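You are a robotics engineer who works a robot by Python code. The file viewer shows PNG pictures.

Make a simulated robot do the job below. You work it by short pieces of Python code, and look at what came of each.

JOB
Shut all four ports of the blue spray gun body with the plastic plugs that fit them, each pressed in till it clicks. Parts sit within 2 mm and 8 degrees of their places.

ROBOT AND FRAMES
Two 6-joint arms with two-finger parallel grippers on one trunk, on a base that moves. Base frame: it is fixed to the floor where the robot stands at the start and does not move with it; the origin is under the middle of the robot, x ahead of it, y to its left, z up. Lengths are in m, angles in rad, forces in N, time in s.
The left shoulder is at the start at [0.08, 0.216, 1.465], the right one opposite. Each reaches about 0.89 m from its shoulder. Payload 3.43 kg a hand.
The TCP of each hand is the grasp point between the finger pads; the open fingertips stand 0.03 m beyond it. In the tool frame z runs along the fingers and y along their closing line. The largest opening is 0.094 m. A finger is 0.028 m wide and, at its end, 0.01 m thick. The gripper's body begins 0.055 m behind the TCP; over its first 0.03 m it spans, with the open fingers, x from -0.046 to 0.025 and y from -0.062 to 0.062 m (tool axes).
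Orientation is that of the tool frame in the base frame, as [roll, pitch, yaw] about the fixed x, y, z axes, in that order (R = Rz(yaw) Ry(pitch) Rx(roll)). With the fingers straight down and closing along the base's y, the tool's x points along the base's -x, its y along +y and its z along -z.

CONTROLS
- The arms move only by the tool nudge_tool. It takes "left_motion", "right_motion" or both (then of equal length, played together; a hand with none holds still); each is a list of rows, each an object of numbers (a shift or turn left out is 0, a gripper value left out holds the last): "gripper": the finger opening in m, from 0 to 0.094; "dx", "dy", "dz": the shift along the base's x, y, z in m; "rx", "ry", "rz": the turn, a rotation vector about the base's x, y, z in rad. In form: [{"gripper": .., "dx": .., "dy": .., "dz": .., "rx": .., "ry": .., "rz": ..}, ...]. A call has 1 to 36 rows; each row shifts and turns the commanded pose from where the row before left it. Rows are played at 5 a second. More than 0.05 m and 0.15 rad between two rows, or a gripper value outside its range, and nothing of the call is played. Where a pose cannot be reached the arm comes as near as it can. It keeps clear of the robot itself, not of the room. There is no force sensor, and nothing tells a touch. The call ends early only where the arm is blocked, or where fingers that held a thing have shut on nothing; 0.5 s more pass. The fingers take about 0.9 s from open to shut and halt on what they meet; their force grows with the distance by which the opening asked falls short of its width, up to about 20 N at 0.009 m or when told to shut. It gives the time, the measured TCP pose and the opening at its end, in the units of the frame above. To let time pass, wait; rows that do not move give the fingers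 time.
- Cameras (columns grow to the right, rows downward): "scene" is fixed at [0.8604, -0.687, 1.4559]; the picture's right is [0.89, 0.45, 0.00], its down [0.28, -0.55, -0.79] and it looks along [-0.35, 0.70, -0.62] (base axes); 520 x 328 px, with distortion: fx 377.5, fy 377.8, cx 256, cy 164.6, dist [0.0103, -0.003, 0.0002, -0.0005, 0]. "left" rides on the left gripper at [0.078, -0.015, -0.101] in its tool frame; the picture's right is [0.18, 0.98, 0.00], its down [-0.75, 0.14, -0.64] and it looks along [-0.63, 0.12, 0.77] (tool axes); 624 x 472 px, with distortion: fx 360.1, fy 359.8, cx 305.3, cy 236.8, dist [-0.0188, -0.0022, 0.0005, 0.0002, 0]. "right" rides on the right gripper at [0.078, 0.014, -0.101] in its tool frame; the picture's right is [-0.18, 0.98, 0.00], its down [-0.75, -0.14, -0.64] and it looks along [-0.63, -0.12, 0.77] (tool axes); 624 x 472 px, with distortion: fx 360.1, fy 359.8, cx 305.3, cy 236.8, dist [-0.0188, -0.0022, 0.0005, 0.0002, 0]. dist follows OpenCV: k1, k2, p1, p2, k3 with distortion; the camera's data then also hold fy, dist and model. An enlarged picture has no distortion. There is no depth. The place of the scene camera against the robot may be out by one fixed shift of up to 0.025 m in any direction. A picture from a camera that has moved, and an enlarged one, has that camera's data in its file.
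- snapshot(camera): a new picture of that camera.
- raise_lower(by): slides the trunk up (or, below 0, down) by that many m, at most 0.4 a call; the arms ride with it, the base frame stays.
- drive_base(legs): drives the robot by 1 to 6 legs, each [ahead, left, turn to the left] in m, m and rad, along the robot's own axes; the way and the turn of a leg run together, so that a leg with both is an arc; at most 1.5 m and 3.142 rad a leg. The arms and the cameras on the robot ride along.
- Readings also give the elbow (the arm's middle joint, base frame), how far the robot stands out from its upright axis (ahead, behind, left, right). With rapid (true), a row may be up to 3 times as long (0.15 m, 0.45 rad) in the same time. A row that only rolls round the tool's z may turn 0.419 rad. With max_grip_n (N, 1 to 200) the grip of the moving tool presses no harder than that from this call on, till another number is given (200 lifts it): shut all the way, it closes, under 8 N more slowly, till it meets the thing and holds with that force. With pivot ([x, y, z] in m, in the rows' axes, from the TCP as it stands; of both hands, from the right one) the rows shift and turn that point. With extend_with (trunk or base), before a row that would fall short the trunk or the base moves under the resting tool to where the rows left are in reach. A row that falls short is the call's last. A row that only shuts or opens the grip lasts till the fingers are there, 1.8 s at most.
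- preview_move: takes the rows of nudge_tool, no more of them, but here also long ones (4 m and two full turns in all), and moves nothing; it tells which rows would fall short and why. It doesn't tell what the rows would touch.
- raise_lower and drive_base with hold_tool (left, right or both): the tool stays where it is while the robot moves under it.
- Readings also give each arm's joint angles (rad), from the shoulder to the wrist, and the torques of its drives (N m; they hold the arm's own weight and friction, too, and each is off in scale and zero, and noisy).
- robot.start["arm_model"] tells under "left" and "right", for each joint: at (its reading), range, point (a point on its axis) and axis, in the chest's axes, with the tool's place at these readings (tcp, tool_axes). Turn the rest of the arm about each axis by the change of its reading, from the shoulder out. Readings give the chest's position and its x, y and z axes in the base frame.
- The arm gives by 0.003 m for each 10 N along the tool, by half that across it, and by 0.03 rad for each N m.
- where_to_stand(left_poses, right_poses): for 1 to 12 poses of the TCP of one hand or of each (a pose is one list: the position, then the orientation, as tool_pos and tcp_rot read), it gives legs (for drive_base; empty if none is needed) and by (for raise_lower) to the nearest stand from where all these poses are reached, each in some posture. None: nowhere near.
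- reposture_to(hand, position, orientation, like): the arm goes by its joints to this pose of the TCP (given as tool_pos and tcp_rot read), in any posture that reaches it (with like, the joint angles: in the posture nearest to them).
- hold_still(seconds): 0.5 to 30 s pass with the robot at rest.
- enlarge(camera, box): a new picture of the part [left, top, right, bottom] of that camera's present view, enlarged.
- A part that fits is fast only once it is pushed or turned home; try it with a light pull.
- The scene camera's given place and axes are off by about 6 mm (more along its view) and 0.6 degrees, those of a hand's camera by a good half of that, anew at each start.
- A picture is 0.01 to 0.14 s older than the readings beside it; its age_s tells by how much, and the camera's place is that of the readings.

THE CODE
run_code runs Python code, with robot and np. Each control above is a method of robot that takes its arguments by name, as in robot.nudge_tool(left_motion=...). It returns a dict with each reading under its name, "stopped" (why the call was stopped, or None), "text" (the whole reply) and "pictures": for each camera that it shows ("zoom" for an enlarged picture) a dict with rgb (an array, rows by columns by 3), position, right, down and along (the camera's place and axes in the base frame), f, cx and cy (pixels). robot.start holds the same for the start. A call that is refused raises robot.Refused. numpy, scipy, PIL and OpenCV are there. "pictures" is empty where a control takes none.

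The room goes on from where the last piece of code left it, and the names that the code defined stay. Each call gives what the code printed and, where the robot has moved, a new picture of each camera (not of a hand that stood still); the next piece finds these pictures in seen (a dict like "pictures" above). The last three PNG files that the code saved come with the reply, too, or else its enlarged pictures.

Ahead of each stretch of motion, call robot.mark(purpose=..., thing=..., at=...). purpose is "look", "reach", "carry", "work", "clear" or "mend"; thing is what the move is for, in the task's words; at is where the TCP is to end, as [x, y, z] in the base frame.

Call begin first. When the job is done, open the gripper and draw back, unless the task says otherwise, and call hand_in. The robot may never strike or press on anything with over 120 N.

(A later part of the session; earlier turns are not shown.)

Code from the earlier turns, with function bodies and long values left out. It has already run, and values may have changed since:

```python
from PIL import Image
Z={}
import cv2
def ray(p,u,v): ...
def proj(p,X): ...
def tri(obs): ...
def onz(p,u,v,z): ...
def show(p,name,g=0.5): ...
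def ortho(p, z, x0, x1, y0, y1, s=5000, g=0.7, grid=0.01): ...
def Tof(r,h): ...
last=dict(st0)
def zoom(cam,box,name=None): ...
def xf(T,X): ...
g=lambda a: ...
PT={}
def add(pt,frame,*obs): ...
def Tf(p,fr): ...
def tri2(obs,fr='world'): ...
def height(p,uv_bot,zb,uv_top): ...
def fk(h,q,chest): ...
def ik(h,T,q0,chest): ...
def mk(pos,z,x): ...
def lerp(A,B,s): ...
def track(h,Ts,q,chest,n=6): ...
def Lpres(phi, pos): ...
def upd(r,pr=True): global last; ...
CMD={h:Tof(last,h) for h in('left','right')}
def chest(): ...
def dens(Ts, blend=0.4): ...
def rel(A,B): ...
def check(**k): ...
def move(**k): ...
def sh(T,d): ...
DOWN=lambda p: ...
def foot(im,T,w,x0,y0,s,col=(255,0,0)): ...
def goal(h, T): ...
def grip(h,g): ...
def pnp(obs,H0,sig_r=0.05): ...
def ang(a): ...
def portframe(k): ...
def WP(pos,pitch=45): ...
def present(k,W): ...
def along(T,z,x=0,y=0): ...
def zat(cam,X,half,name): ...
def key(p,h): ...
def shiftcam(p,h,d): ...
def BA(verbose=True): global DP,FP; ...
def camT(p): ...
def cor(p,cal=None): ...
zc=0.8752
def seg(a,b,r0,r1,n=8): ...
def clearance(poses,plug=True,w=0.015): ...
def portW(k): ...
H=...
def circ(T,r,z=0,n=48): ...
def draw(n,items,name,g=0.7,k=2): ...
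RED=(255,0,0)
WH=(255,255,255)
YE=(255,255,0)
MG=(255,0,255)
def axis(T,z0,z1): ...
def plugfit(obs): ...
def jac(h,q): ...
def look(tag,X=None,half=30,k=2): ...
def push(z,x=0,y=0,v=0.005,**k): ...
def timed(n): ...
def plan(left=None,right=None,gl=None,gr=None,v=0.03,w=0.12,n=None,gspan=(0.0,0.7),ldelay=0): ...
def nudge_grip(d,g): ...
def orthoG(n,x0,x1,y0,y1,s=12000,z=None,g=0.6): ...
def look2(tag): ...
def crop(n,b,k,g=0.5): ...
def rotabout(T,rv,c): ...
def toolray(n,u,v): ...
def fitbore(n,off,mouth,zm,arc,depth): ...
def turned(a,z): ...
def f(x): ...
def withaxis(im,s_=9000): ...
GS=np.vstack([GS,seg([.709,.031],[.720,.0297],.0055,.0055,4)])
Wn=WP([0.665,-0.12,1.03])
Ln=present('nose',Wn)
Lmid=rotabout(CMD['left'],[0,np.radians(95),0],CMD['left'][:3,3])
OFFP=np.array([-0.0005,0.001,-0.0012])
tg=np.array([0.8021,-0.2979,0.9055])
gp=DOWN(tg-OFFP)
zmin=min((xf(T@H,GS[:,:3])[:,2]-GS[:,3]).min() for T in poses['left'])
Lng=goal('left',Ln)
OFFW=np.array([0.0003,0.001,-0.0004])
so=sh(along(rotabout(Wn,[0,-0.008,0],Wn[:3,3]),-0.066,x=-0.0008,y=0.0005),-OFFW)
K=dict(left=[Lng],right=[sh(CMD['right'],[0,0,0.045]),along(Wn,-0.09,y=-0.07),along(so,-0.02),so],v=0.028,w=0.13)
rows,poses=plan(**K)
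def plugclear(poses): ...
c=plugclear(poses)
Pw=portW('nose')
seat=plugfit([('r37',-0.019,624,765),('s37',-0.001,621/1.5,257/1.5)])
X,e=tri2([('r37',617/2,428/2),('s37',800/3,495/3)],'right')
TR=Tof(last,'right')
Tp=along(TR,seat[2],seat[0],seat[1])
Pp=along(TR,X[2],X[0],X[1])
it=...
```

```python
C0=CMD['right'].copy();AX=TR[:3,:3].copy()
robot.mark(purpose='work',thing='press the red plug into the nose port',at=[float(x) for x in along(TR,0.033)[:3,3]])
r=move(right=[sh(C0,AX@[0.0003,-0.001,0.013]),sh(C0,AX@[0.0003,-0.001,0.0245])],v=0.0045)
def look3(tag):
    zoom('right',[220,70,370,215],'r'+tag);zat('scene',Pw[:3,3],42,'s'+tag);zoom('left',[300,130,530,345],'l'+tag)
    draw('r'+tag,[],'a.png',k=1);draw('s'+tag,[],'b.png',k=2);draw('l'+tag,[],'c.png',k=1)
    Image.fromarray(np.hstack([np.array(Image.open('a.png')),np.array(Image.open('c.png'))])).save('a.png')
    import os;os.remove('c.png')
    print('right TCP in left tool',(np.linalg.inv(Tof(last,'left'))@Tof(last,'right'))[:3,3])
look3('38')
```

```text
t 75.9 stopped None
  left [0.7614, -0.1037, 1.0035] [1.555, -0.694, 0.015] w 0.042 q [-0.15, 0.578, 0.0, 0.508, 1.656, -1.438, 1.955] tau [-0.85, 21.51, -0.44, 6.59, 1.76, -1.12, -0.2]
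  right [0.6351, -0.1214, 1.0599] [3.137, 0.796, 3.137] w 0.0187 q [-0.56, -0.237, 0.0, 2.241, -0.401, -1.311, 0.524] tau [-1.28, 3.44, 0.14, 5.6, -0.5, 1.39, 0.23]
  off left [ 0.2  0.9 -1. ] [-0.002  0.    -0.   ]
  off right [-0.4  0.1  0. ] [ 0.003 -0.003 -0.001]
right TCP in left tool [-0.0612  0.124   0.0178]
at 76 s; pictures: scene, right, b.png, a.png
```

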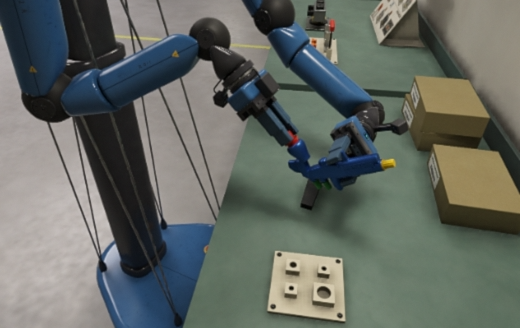

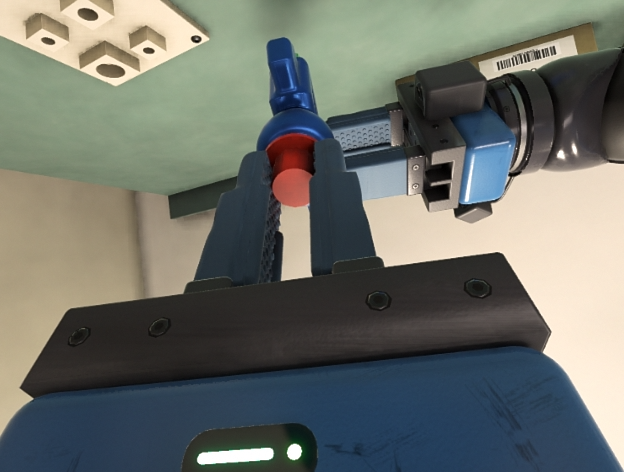

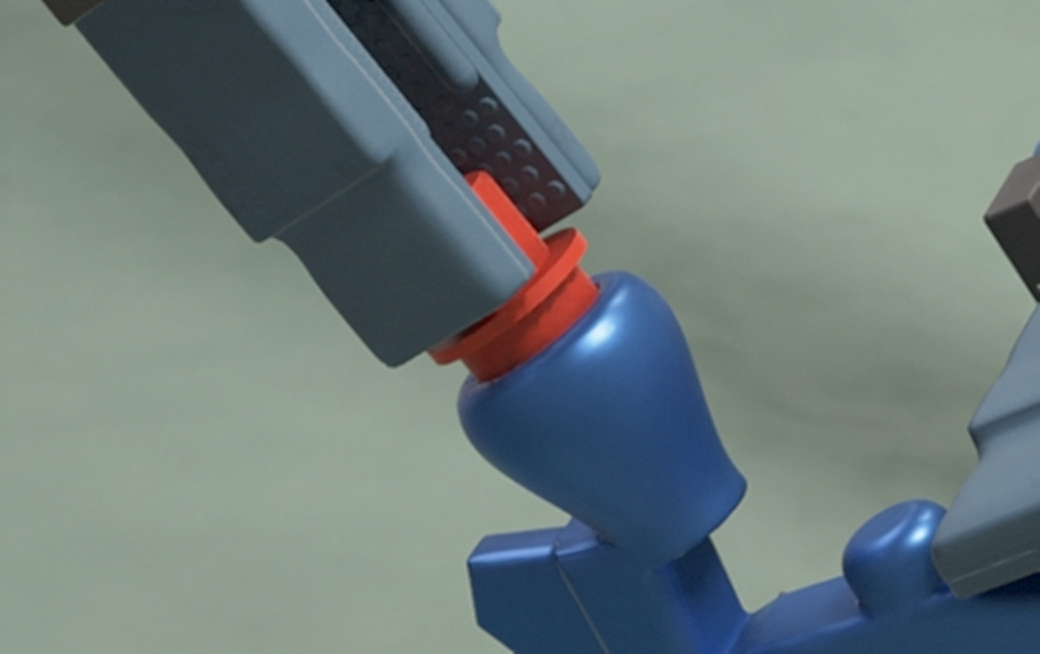

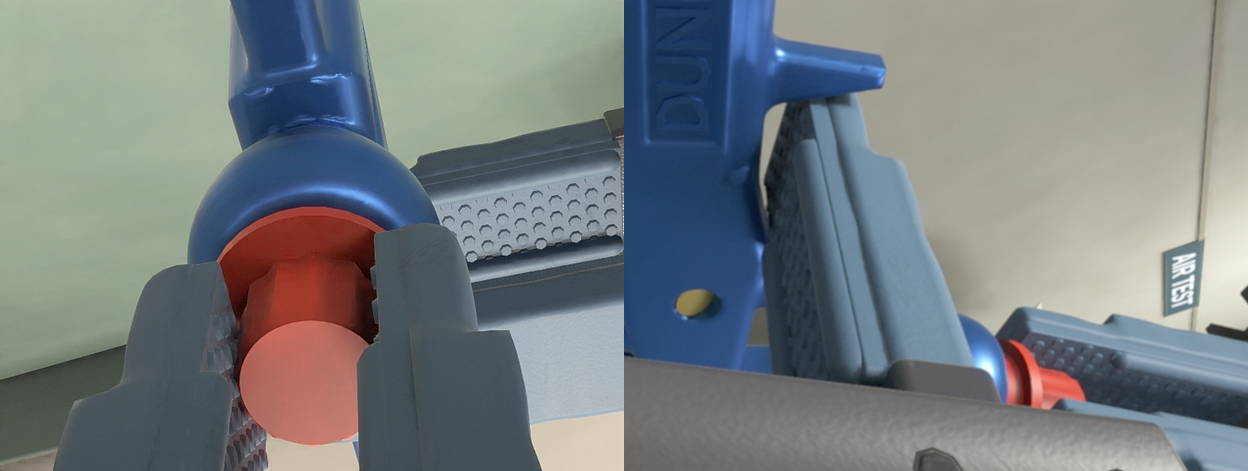

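```python
r=move(right=[sh(C0,AX@[0.0004,-0.001,0.030]),sh(C0,AX@[0.0015,-0.001,0.0385])],v=0.003)
look3('39')
```

```text
t 77.2 stopped None
  left [0.7664, -0.1024, 1.0031] [1.563, -0.712, 0.016] w 0.042 q [-0.147, 0.585, 0.0, 0.497, 1.651, -1.433, 1.934] tau [-4.84, 19.93, -0.65, 7.55, 2.42, -3.85, 0.28]
  right [0.6418, -0.1206, 1.0533] [3.137, 0.798, 3.134] w 0.0187 q [-0.55, -0.229, 0.0, 2.208, -0.398, -1.283, 0.525] tau [0.73, 4.19, 0.69, 1.83, -0.28, 1.74, 0.11]
  off left [ 5.2  2.2 -1.4] [ 0.005 -0.018  0.006]
  off right [-2.9  0.9  4.1] [ 0.003 -0.005 -0.004]
right TCP in left tool [-0.0617  0.1195  0.0171]
at 77 s; pictures: scene, right, b.png, a.png
```

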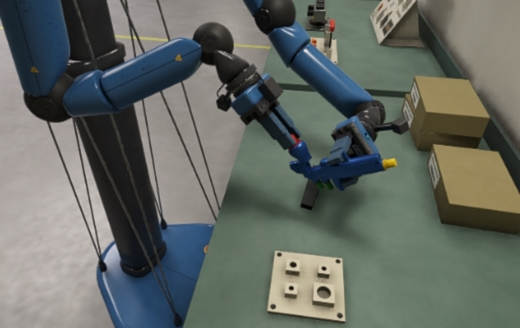

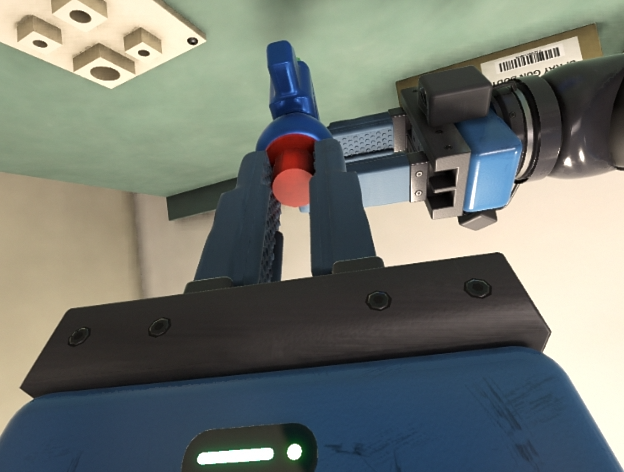

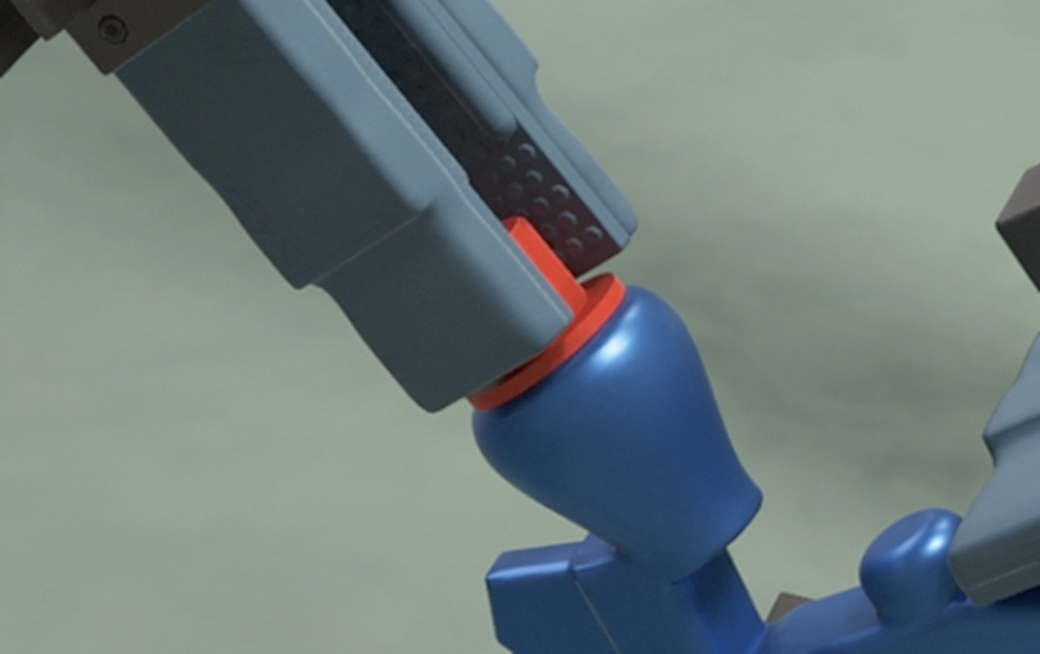

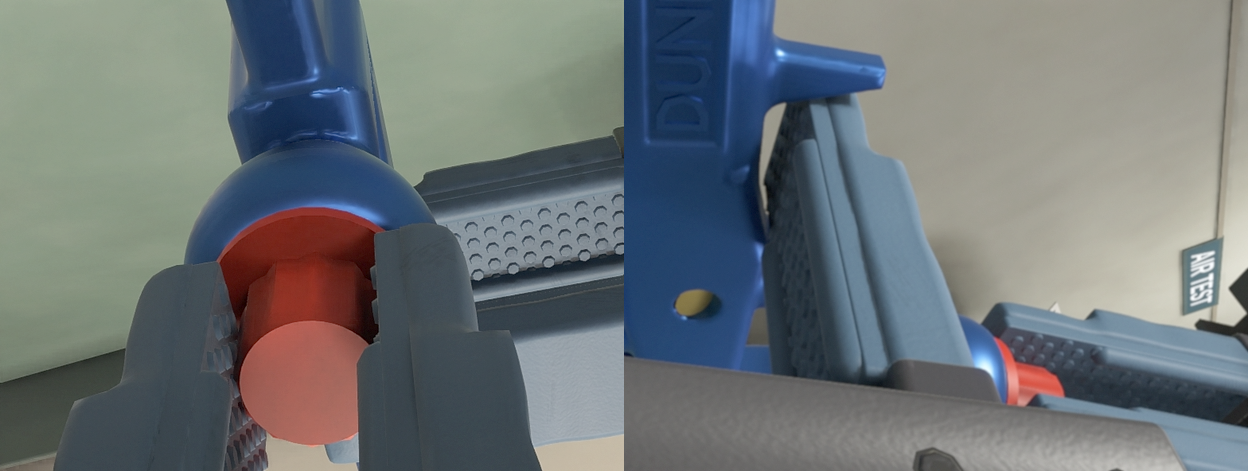

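```python
robot.mark(purpose='work',thing='light pull on the red plug',at=[float(x) for x in along(TR,0.028)[:3,3]])
r=push(0.027,0.0002,-0.001,v=0.0035)
look3('40')
```

```text
t 78.5 stopped None
  left [0.7614, -0.1041, 1.0043] [1.553, -0.69, 0.014] w 0.0422 q [-0.15, 0.576, 0.0, 0.511, 1.655, -1.438, 1.962] tau [0.14, 21.73, -0.65, 6.85, 1.8, -0.3, -0.27]
  right [0.6403, -0.1203, 1.0559] [3.141, 0.79, 3.138] w 0.0187 q [-0.553, -0.229, 0.0, 2.224, -0.4, -1.307, 0.522] tau [-1.67, 3.55, 0.66, 6.88, -0.24, 1.02, 0.18]
  off left [ 0.2  0.5 -0.2] [-0.003  0.004 -0.003]
  off right [ 2.9  1.2 -2.3] [ 0.     0.003 -0.003]
right TCP in left tool [-0.0607  0.1167  0.0166]
at 78 s; pictures: scene, right, left, b.png, a.png
```

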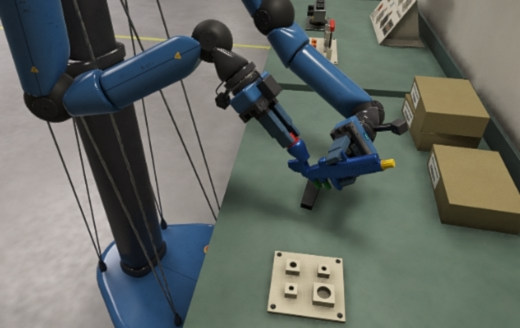

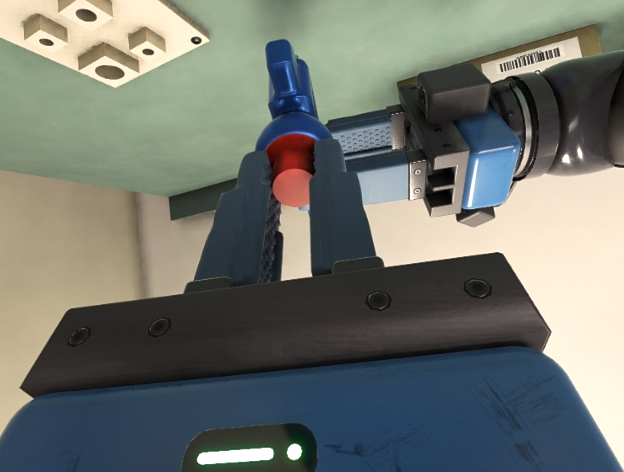

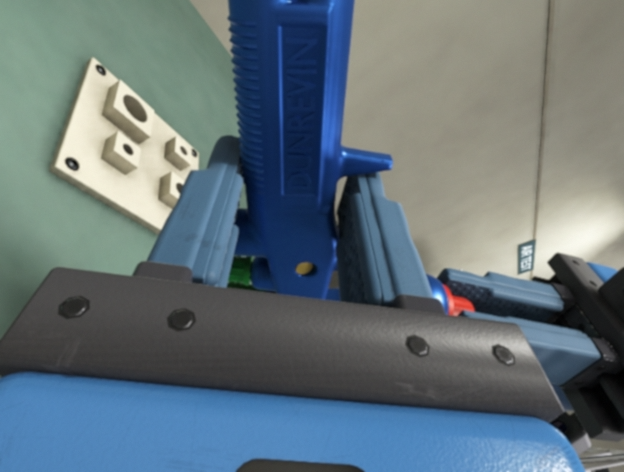

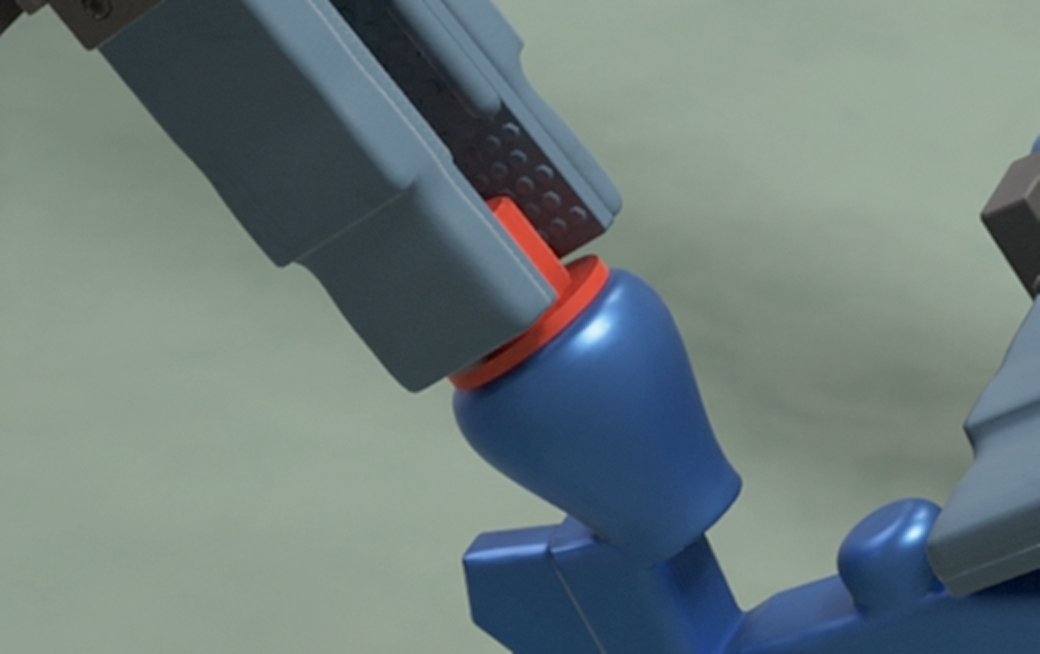

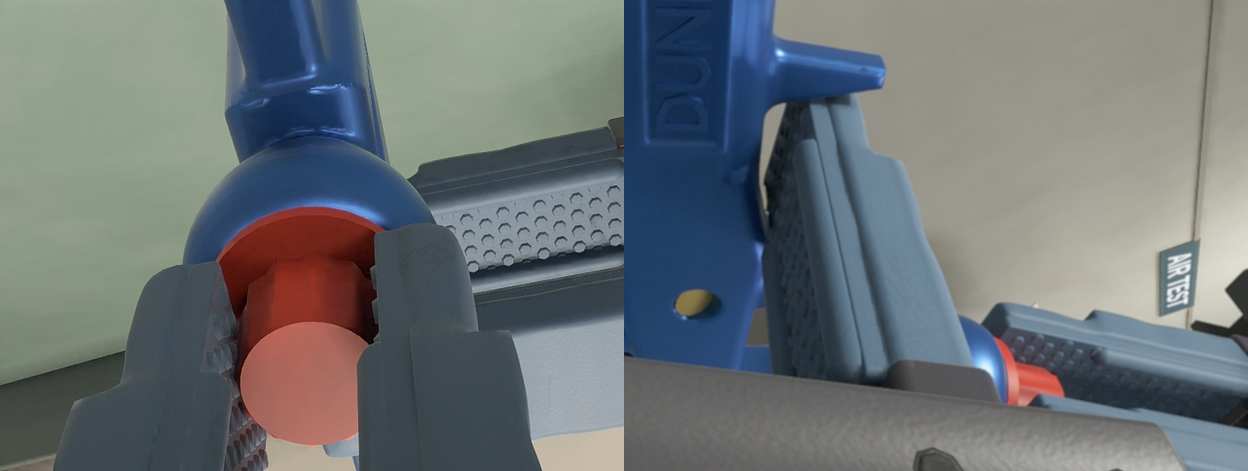

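```python
zoom('left',[160,110,420,305],'l41all');zoom('left',[200,0,340,105],'l41top')
print(height(cor(Z['s8g']),(358/2,621/2),0.8503,(359/2,591/2)))
BAR=np.array([onz(cor(Z['s8g']),u/2,v/2,0.863) for u,v in[(374,308),(354,341),(282,572),(359,591),(441,403)]]);print(BAR)
Ldown=np.linalg.inv(H);print(Ldown)
im=ortho(cor(Z['lAll']),zc,0.60,0.75,-0.125,0.08,s=6000)
cv2.polylines(im,[np.round(np.stack([(BAR[:,1]+0.125)*6000,(BAR[:,0]-0.60)*6000],1)).astype(np.int32)],False,(255,0,0),1)
foot(im,Ldown,0.0425,0.60,-0.125,6000,WH);foot(im,Ldown,0.08,0.60,-0.125,6000,MG)
Image.fromarray(im).save('a.png')
Image.fromarray(g(np.hstack([Z['l41all']['rgb'],Z['l41top']['rgb']]))).save('b.png')
```

```text
(array([ 0.7098, -0.0955,  0.8503]), array([ 0.709 , -0.0957,  0.8634]))
[[ 0.6637  0.0482  0.863 ]
 [ 0.6638  0.0265  0.863 ]
 [ 0.6837 -0.098   0.863 ]
 [ 0.7089 -0.0954  0.863 ]
 [ 0.7027  0.0068  0.863 ]]
[[-0.1114 -0.9937 -0.0081  0.6946]
 [-0.9937  0.1115 -0.007  -0.034 ]
 [ 0.0078  0.0073 -0.9999  0.8924]
 [ 0.      0.      0.      1.    ]]
at 78 s; pictures: a.png, b.png
```

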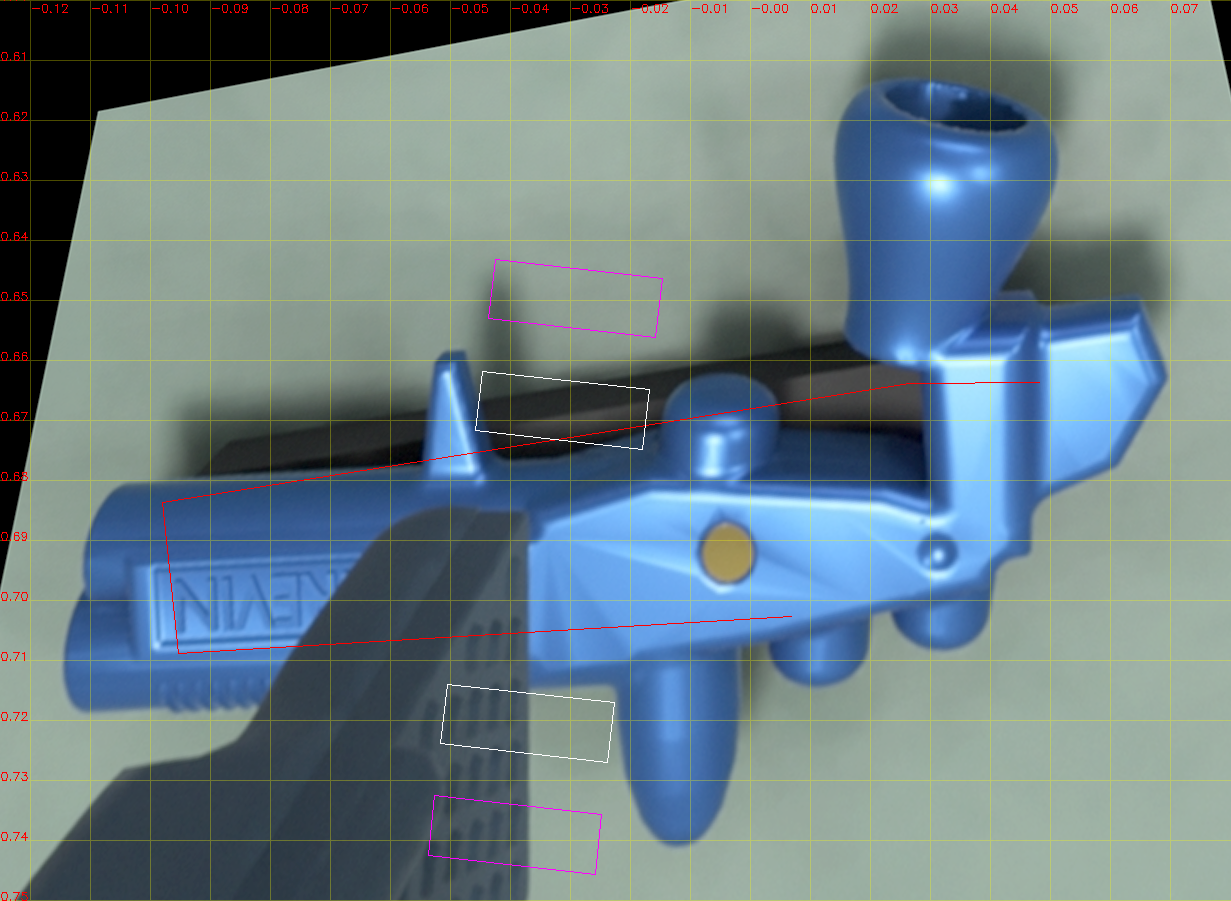

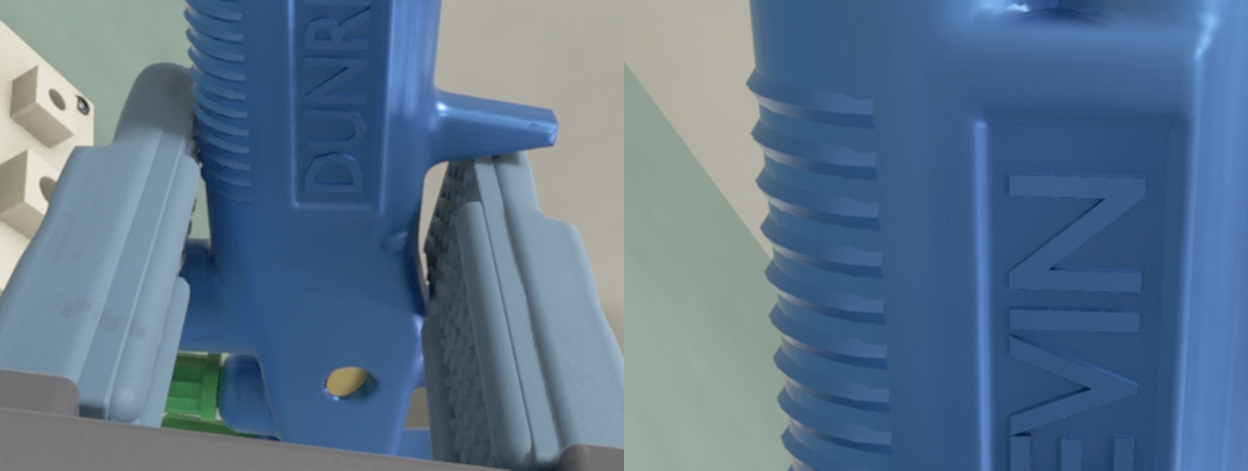

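```python
back=along(CMD['right'],-0.05);rest=sh(back,[-0.01,-0.13,0.0])
robot.mark(purpose='clear',thing='red plastic plug',at=[float(x) for x in rest[:3,3]])
r=grip('right',0.045)
look3('42')
GS=np.vstack([GS,seg([.612,.0355],[.605,.037],.0095,.0095,3)])
Ldown=sh(np.linalg.inv(H),[-0.0035,0,0])
Lg=goal('left',sh(Ldown,[0,0,0.008]))
K=dict(left=[sh(Lg,[0,0,0.07]),Lg],right=[back,rest],ldelay=4)
rows,poses=plan(**K)
# let the right hand get clear at its own pace
rr,pr=plan(right=[back,rest],v=0.025);n=len(rows['left_motion']);m=len(pr['right'])
rows['right_motion']=rr['right_motion']+[{'dx':0.0}]*(n-m);poses['right']=pr['right']+[pr['right'][-1]]*(n-m)
c=clearance(poses,False,0.045);print(c);assert c[1:].min()>7
zs=np.array([(xf(T@H,GS[:,:3])[:,2]-GS[:,3]).min() for T in poses['left']]);print(zs);assert zs.min()>0.862 and zs[:-4].min()>0.885
robot.mark(purpose='carry',thing='blue spray gun body back onto its rest',at=[float(x) for x in Ldown[:3,3]])
r=upd(robot.nudge_tool(**rows))
for h in CMD: CMD[h]=poses[h][-1] if not r['stopped'] else Tof(last,h)
print(rel(Ldown,Tof(last,'left')))
zoom('scene',[270,140,360,225],'s43');draw('s43',[],'c.png')
```

```text
t 79.4 stopped None
  left [0.7635, -0.1036, 1.0034] [1.553, -0.69, 0.016] w 0.0422 q [-0.15, 0.581, 0.0, 0.501, 1.656, -1.438, 1.955] tau [-1.19, 21.05, -0.48, 6.88, 1.75, -0.99, -0.23]
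  right [0.6387, -0.1216, 1.059] [3.141, 0.79, 3.138] w 0.0448 q [-0.555, -0.23, 0.0, 2.231, -0.4, -1.312, 0.522] tau [-0.56, 3.05, 0.45, 5.72, -0.35, 1.31, 0.1]
right TCP in left tool [-0.0611  0.1222  0.0182]
[ 13.  23.  32.  38.  54.  81. 107. 126. 137. 149. 156. 158. 154. 152.
 152. 154. 157. 162. 171. 191. 208. 216.]
[0.9428 0.9428 0.9428 0.9428 0.9408 0.9368 0.9322 0.9285 0.9258 0.9241
 0.9233 0.9235 0.9245 0.9256 0.9262 0.927  0.9277 0.9277 0.922  0.899
 0.876  0.8653]
t 84.4 stopped None
  left [0.6897, -0.0343, 0.9016] [3.135, -0.012, -1.681] w 0.0422 q [-0.459, 0.316, 0.0, 1.288, 0.014, -1.606, 1.922] tau [-0.84, 17.19, -0.26, 8.66, 0.08, -0.28, -0.3]
  right [0.5918, -0.2499, 1.0933] [3.141, 0.79, 3.138] w 0.0448 q [-0.037, -0.452, 0.0, 2.505, -0.03, -1.262, 0.037] tau [-0.6, -0.5, 0.63, 5.66, 0.01, 1.33, 0.16]
(array([-0.0014, -0.0003,  0.0092]), array([-0.0042, -0.0002,  0.0015]))
at 84 s; pictures: scene, right, left, b.png, a.png, c.png
```

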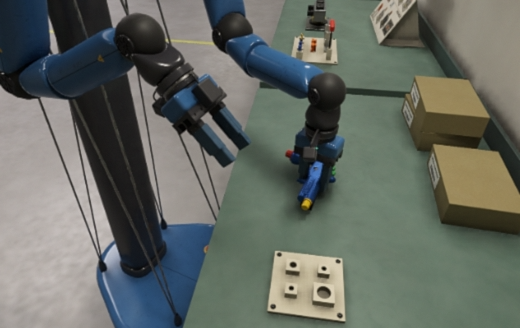

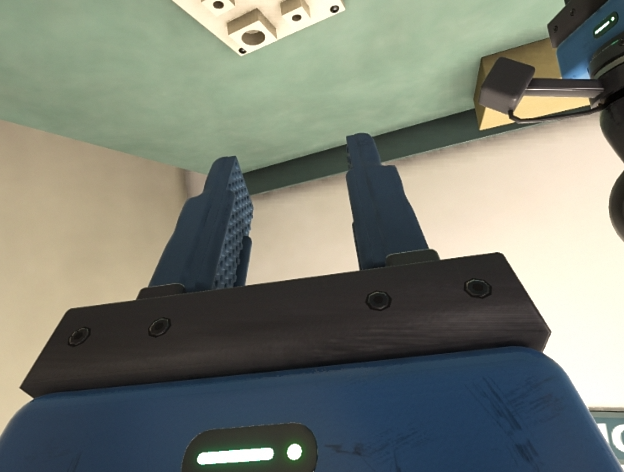

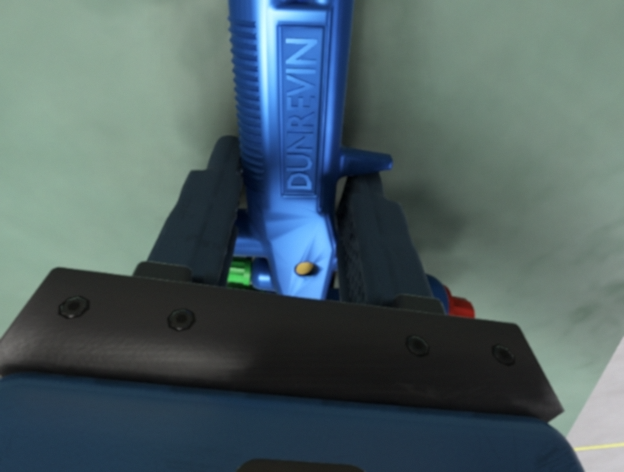

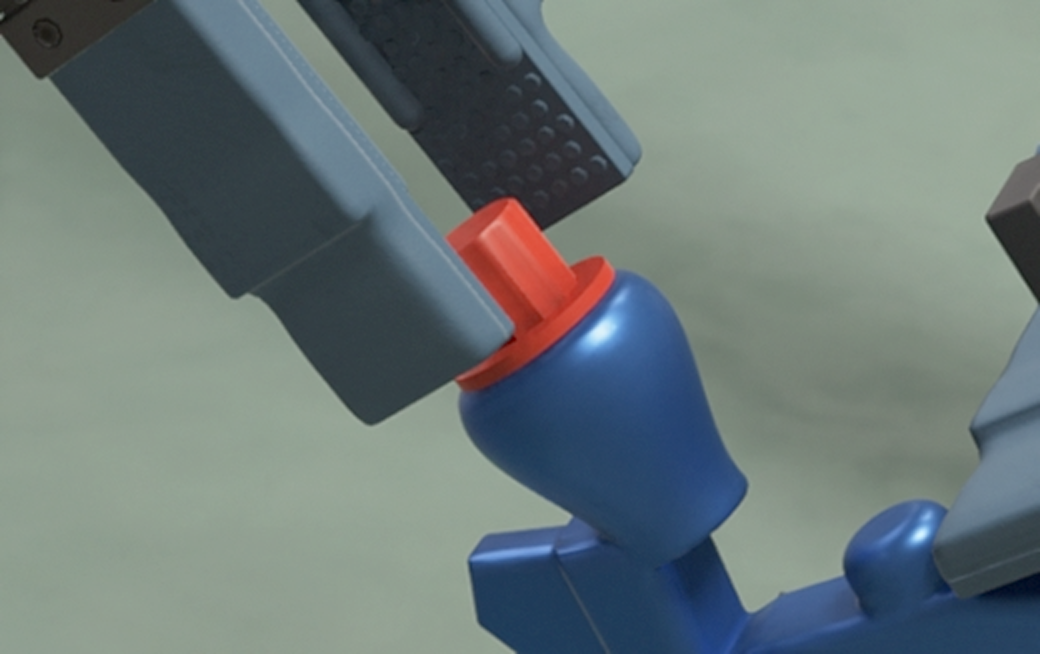

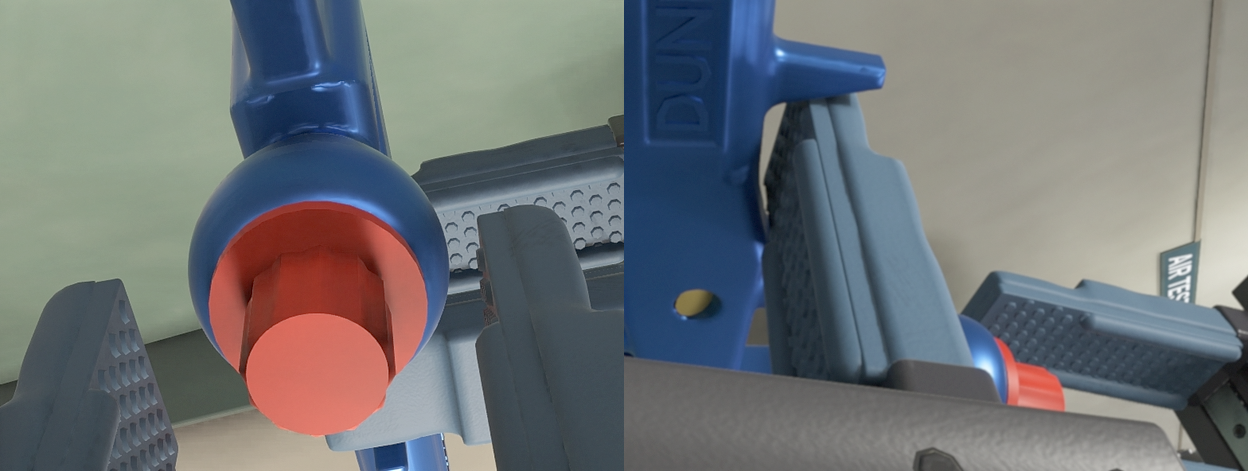

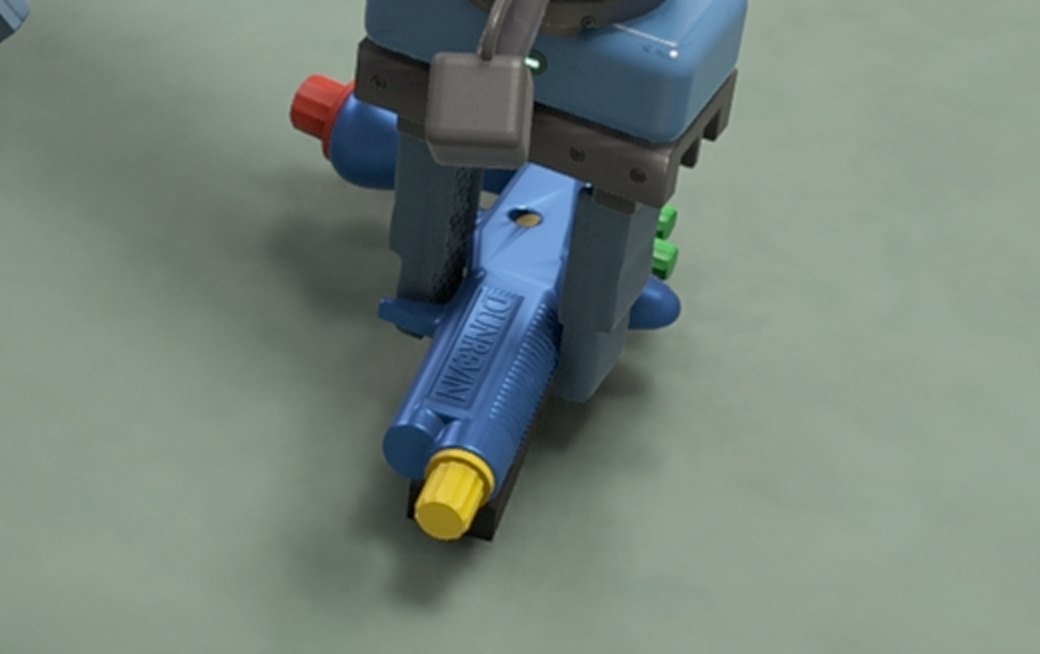

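```python
r=move(left=[goal('left',sh(Ldown,[0,0,-0.0003]))],v=0.004)
zoom('scene',[270,140,360,225],'s44')
draw('s44',[(np.array([PT['hole'],PT['spur']])+[-0.0035,0,0],RED)],'a.png')
```

```text
t 85.3 stopped None
  left [0.6908, -0.0339, 0.894] [3.138, -0.002, -1.682] w 0.0422 q [-0.461, 0.326, 0.0, 1.251, 0.003, -1.581, 1.923] tau [-1.48, 15.91, -0.28, 6.64, 0.08, 0.16, -0.27]
  right [0.5917, -0.2498, 1.0934] [3.141, 0.79, 3.138] w 0.0448 q [-0.037, -0.452, 0.0, 2.505, -0.03, -1.262, 0.037] tau [-0.76, -0.31, 0.58, 5.14, -0.06, 1.44, 0.15]
  off left [0.5 0.8 2. ] [-0.002 -0.001  0.001]
  off right [-0.   1.7  0.1] [ 0.     0.003 -0.003]
at 85 s; pictures: scene, left, a.png
```

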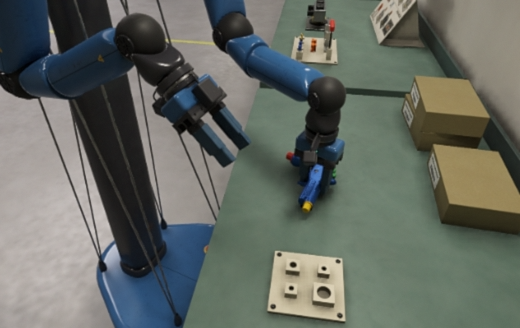

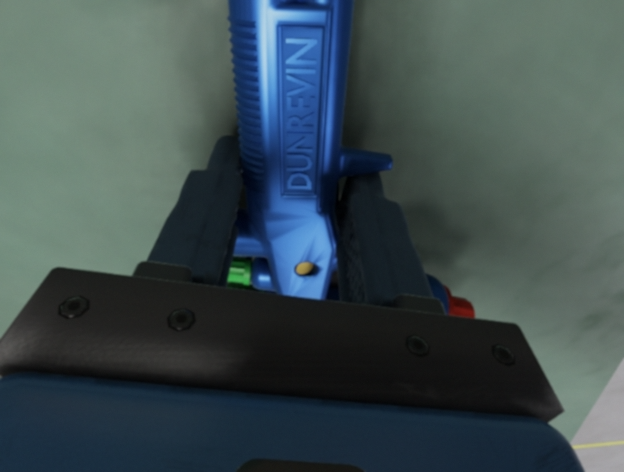

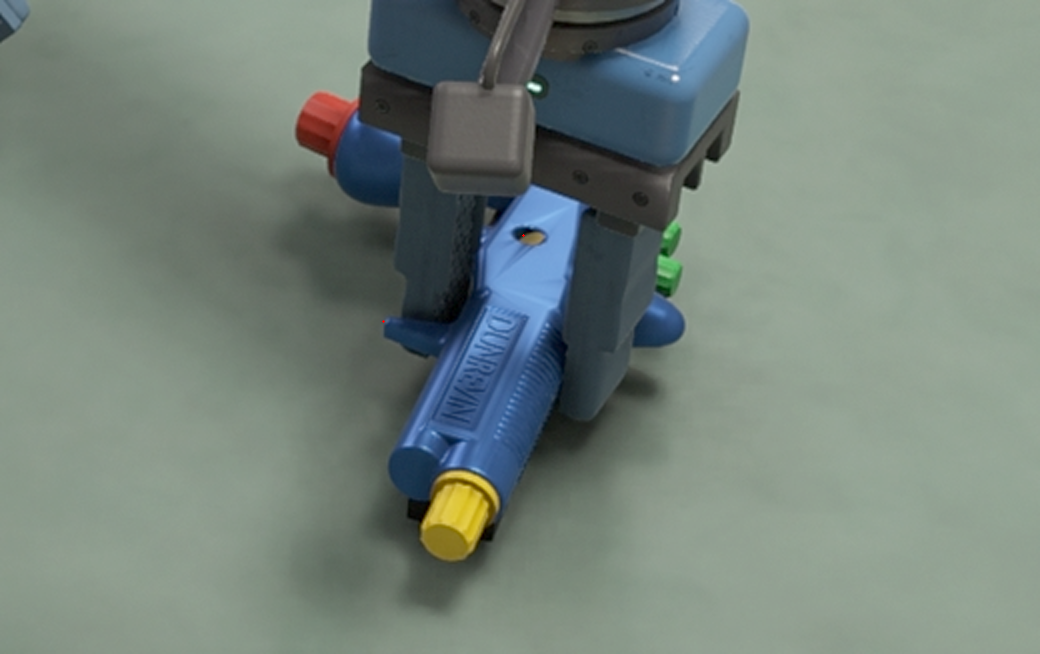

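```python
up=sh(CMD['left'],[0,0,0.13])
robot.mark(purpose='clear',thing='blue spray gun body',at=[float(x) for x in up[:3,3]])
r=grip('left',0.080)
assert last['left_gripper_width']>0.075
r=move(left=[up])
zoom('scene',[270,140,360,225],'s45');zoom('left',[225,180,430,290],'l45');zoom('scene',[280,148,342,186],'s45b')
draw('s45',[],'a.png');draw('l45',[],'b.png');draw('s45b',[],'c.png')
```

```text
t 86.4 stopped None
  left [0.6916, -0.0349, 0.8918] [3.138, -0.001, -1.682] w 0.0799 q [-0.463, 0.328, 0.0, 1.243, 0.002, -1.573, 1.923] tau [-0.9, 15.35, -0.54, 7.41, 0.09, 0.0, -0.31]
  right [0.5913, -0.2499, 1.0934] [3.141, 0.79, 3.138] w 0.0448 q [-0.037, -0.452, 0.0, 2.505, -0.03, -1.262, 0.037] tau [-0.91, 0.1, 0.45, 5.16, -0.03, 1.39, 0.09]
t 87.9 stopped None
  left [0.6925, -0.0345, 1.0216] [3.14, -0.002, -1.682] w 0.0799 q [-0.461, 0.358, 0.0, 1.611, 0.002, -1.969, 1.923] tau [-1.02, 16.63, -0.71, 6.83, 0.09, -0.12, -0.25]
  right [0.5915, -0.2499, 1.0933] [3.141, 0.79, 3.138] w 0.0448 q [-0.037, -0.452, 0.0, 2.505, -0.03, -1.262, 0.037] tau [-0.9, -0.25, 0.37, 5.72, 0.01, 1.3, 0.13]
  off left [ 2.2  0.2 -0.4] [-0.002 -0.003  0.001]
  off right [-0.2  1.6  0. ] [ 0.     0.003 -0.003]
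at 88 s; pictures: scene, left, a.png, b.png, c.png
```

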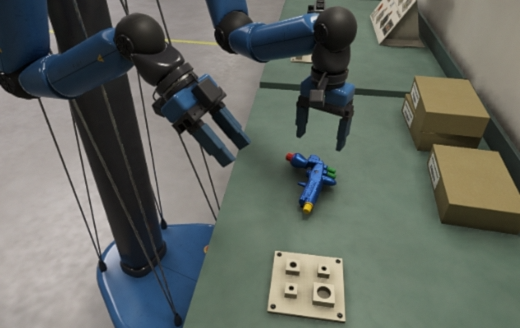

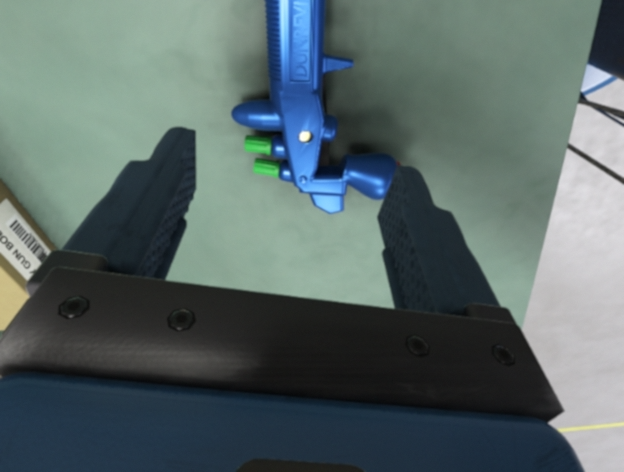

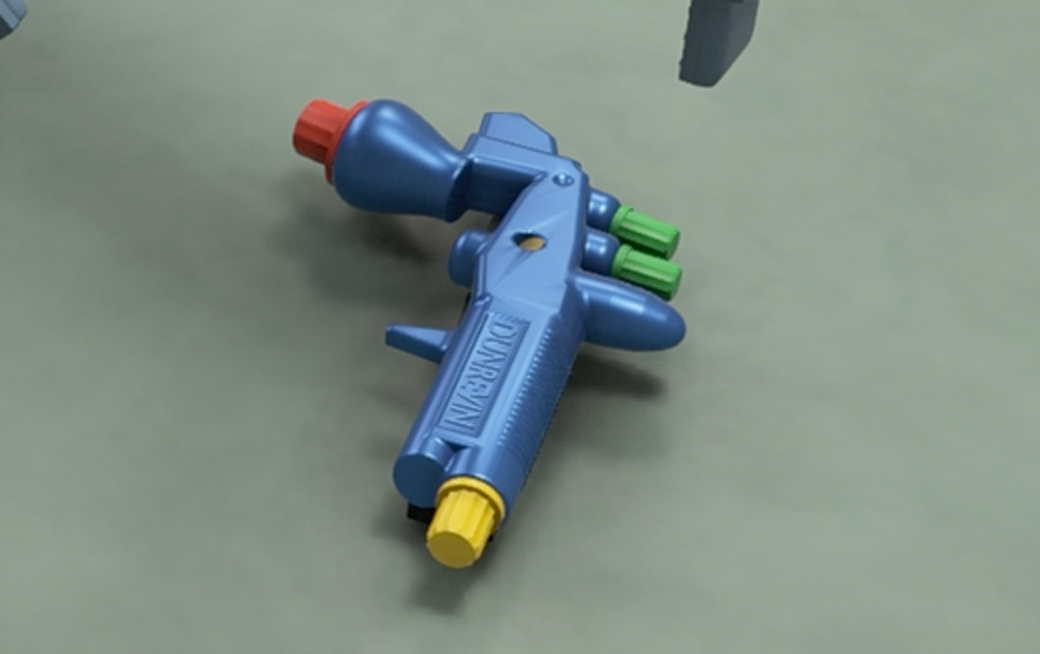

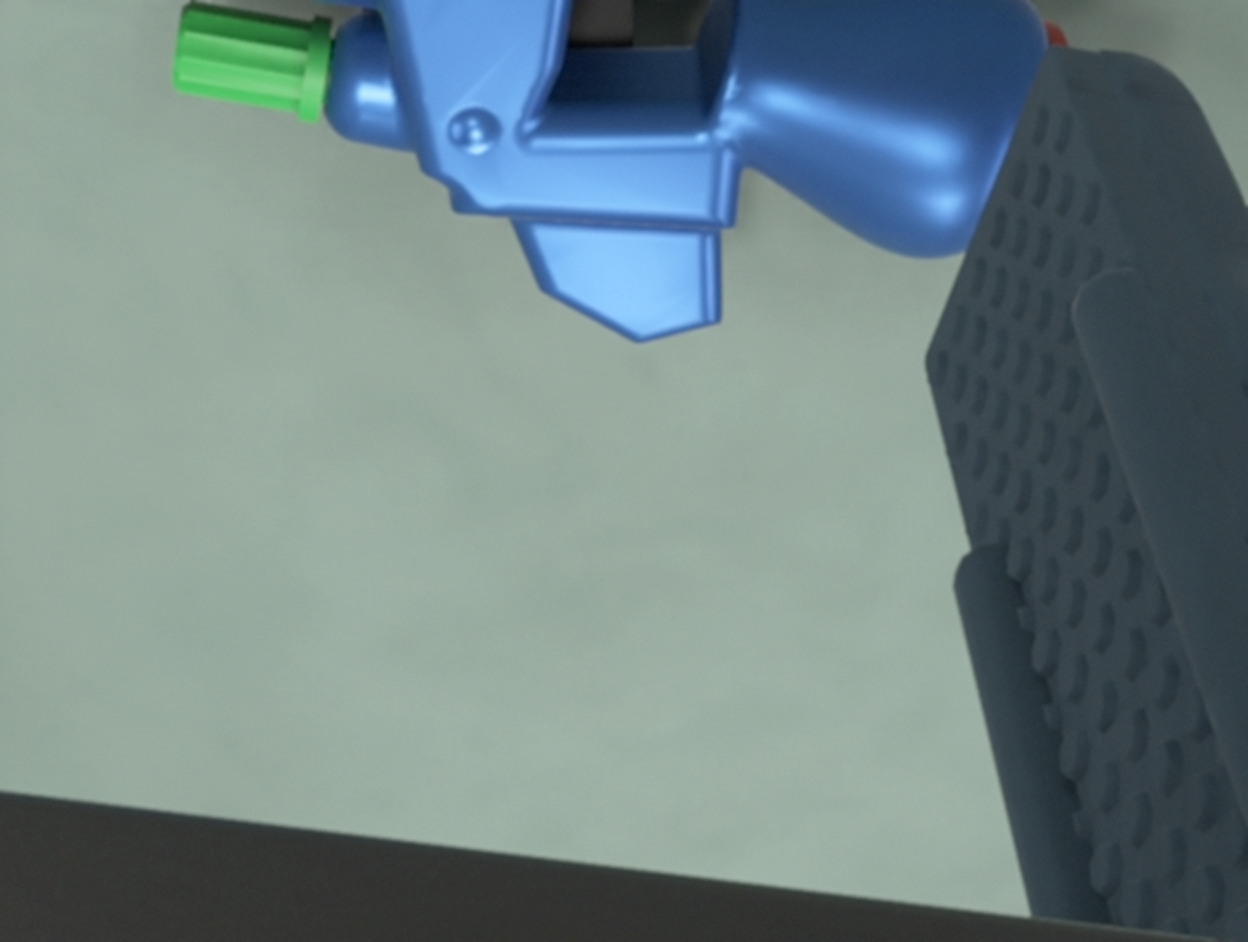

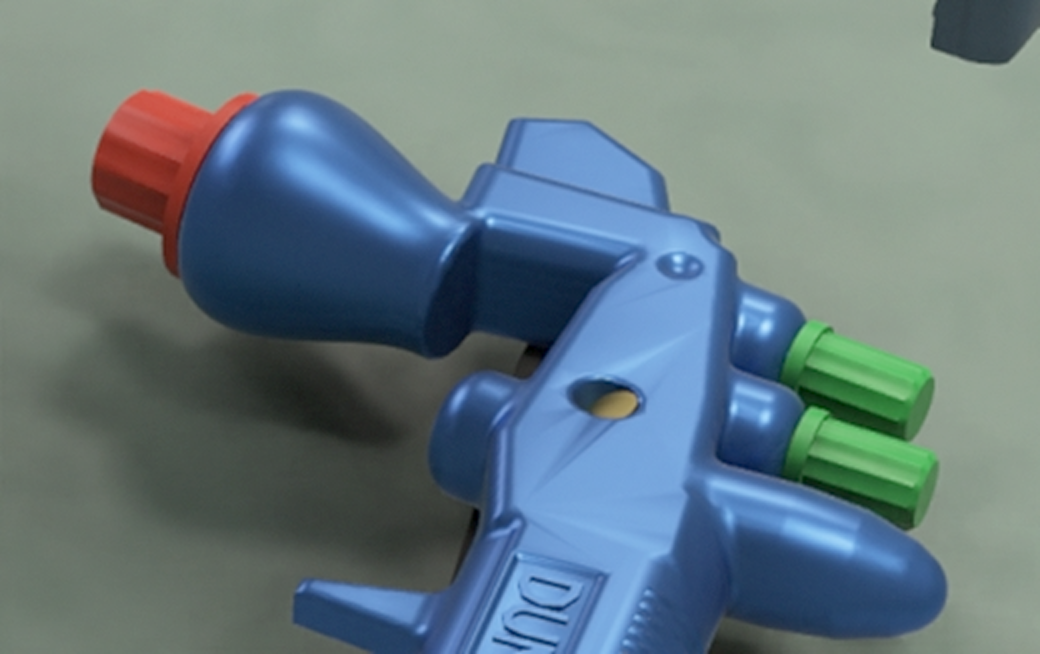

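```python
zoom('left',[230,105,335,195],'l46');zoom('scene',[290,188,332,220],'s46')
draw('l46',[],'a.png');draw('s46',[],'b.png')
for k,uv in(('hole',(303,198.5)),('dimple',(339.5,132.5)),('spur',(153,291))):
    print(k,'shift mm',(1000*(onz(cor(Z['s45b']),*uv,PT[k][2])-PT[k])).round(1))
```

```text
hole shift mm [-1.1 -1.7  0. ]
dimple shift mm [-1.6 -1.2  0. ]
spur shift mm [-0.7 -0.6  0. ]
at 88 s; pictures: a.png, b.png
```

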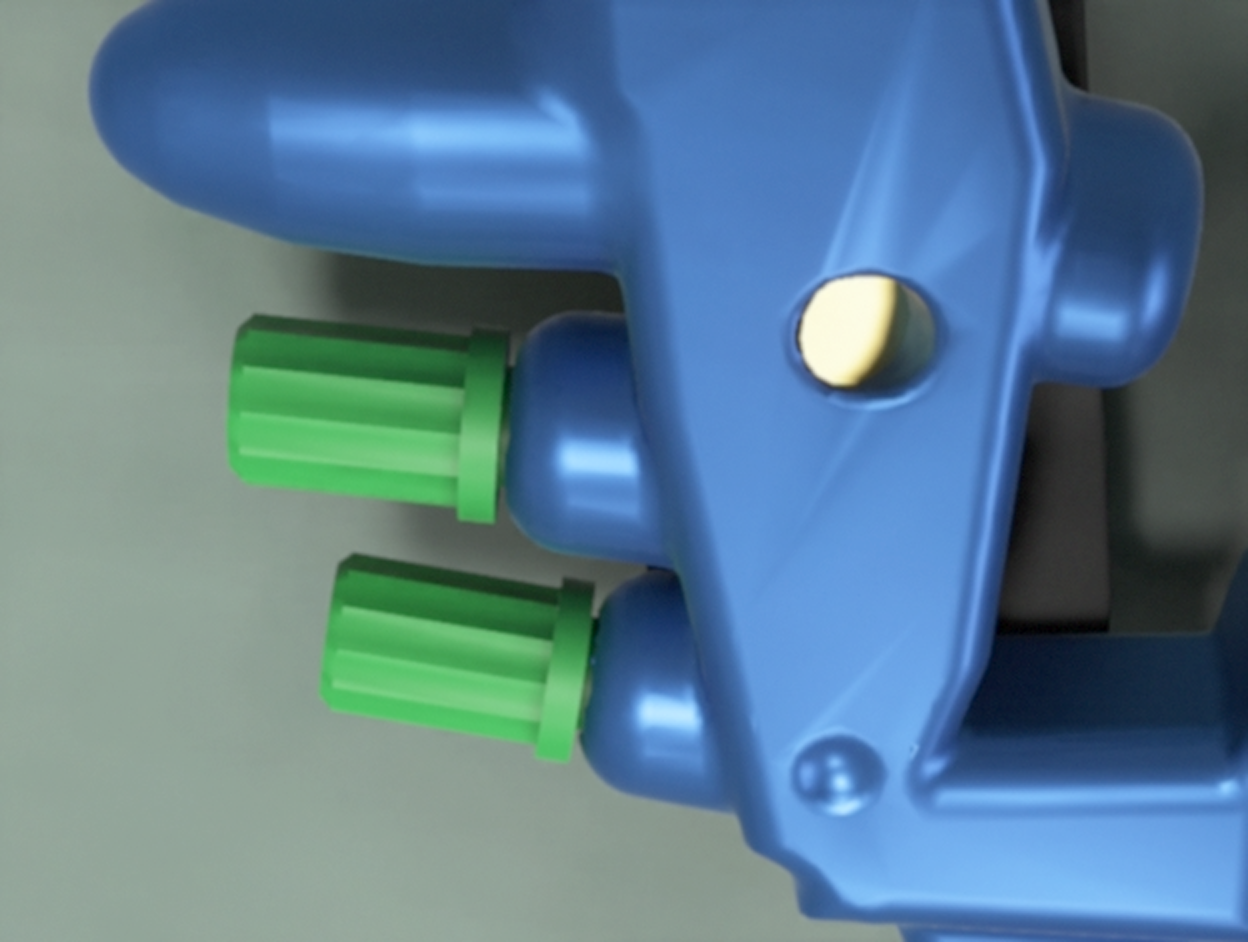

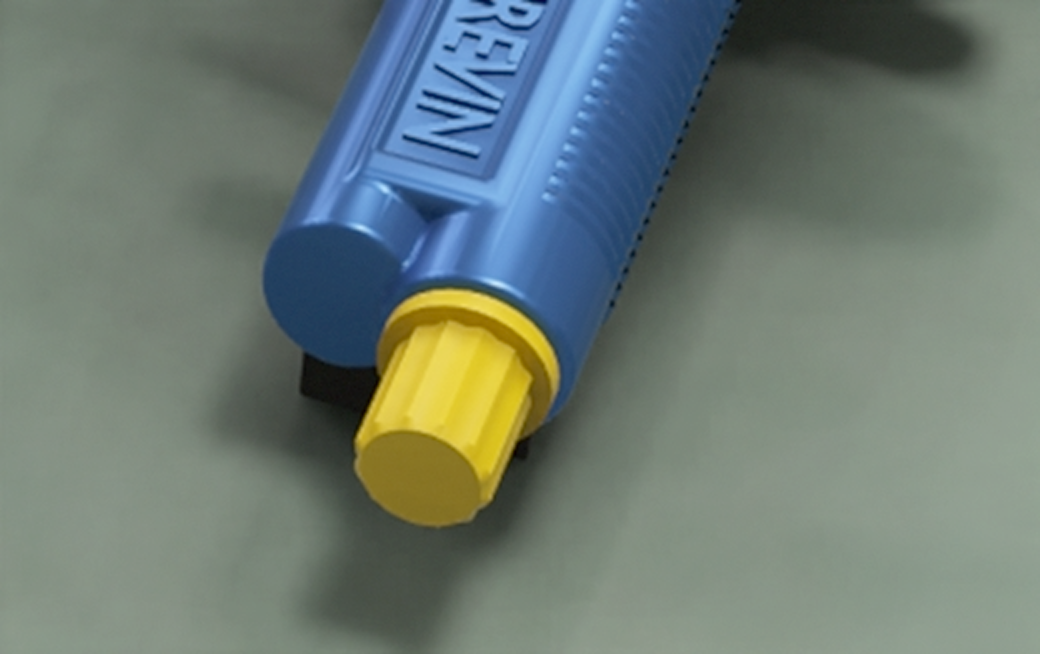

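Request:
hand_in()

```text
Handed in.
```

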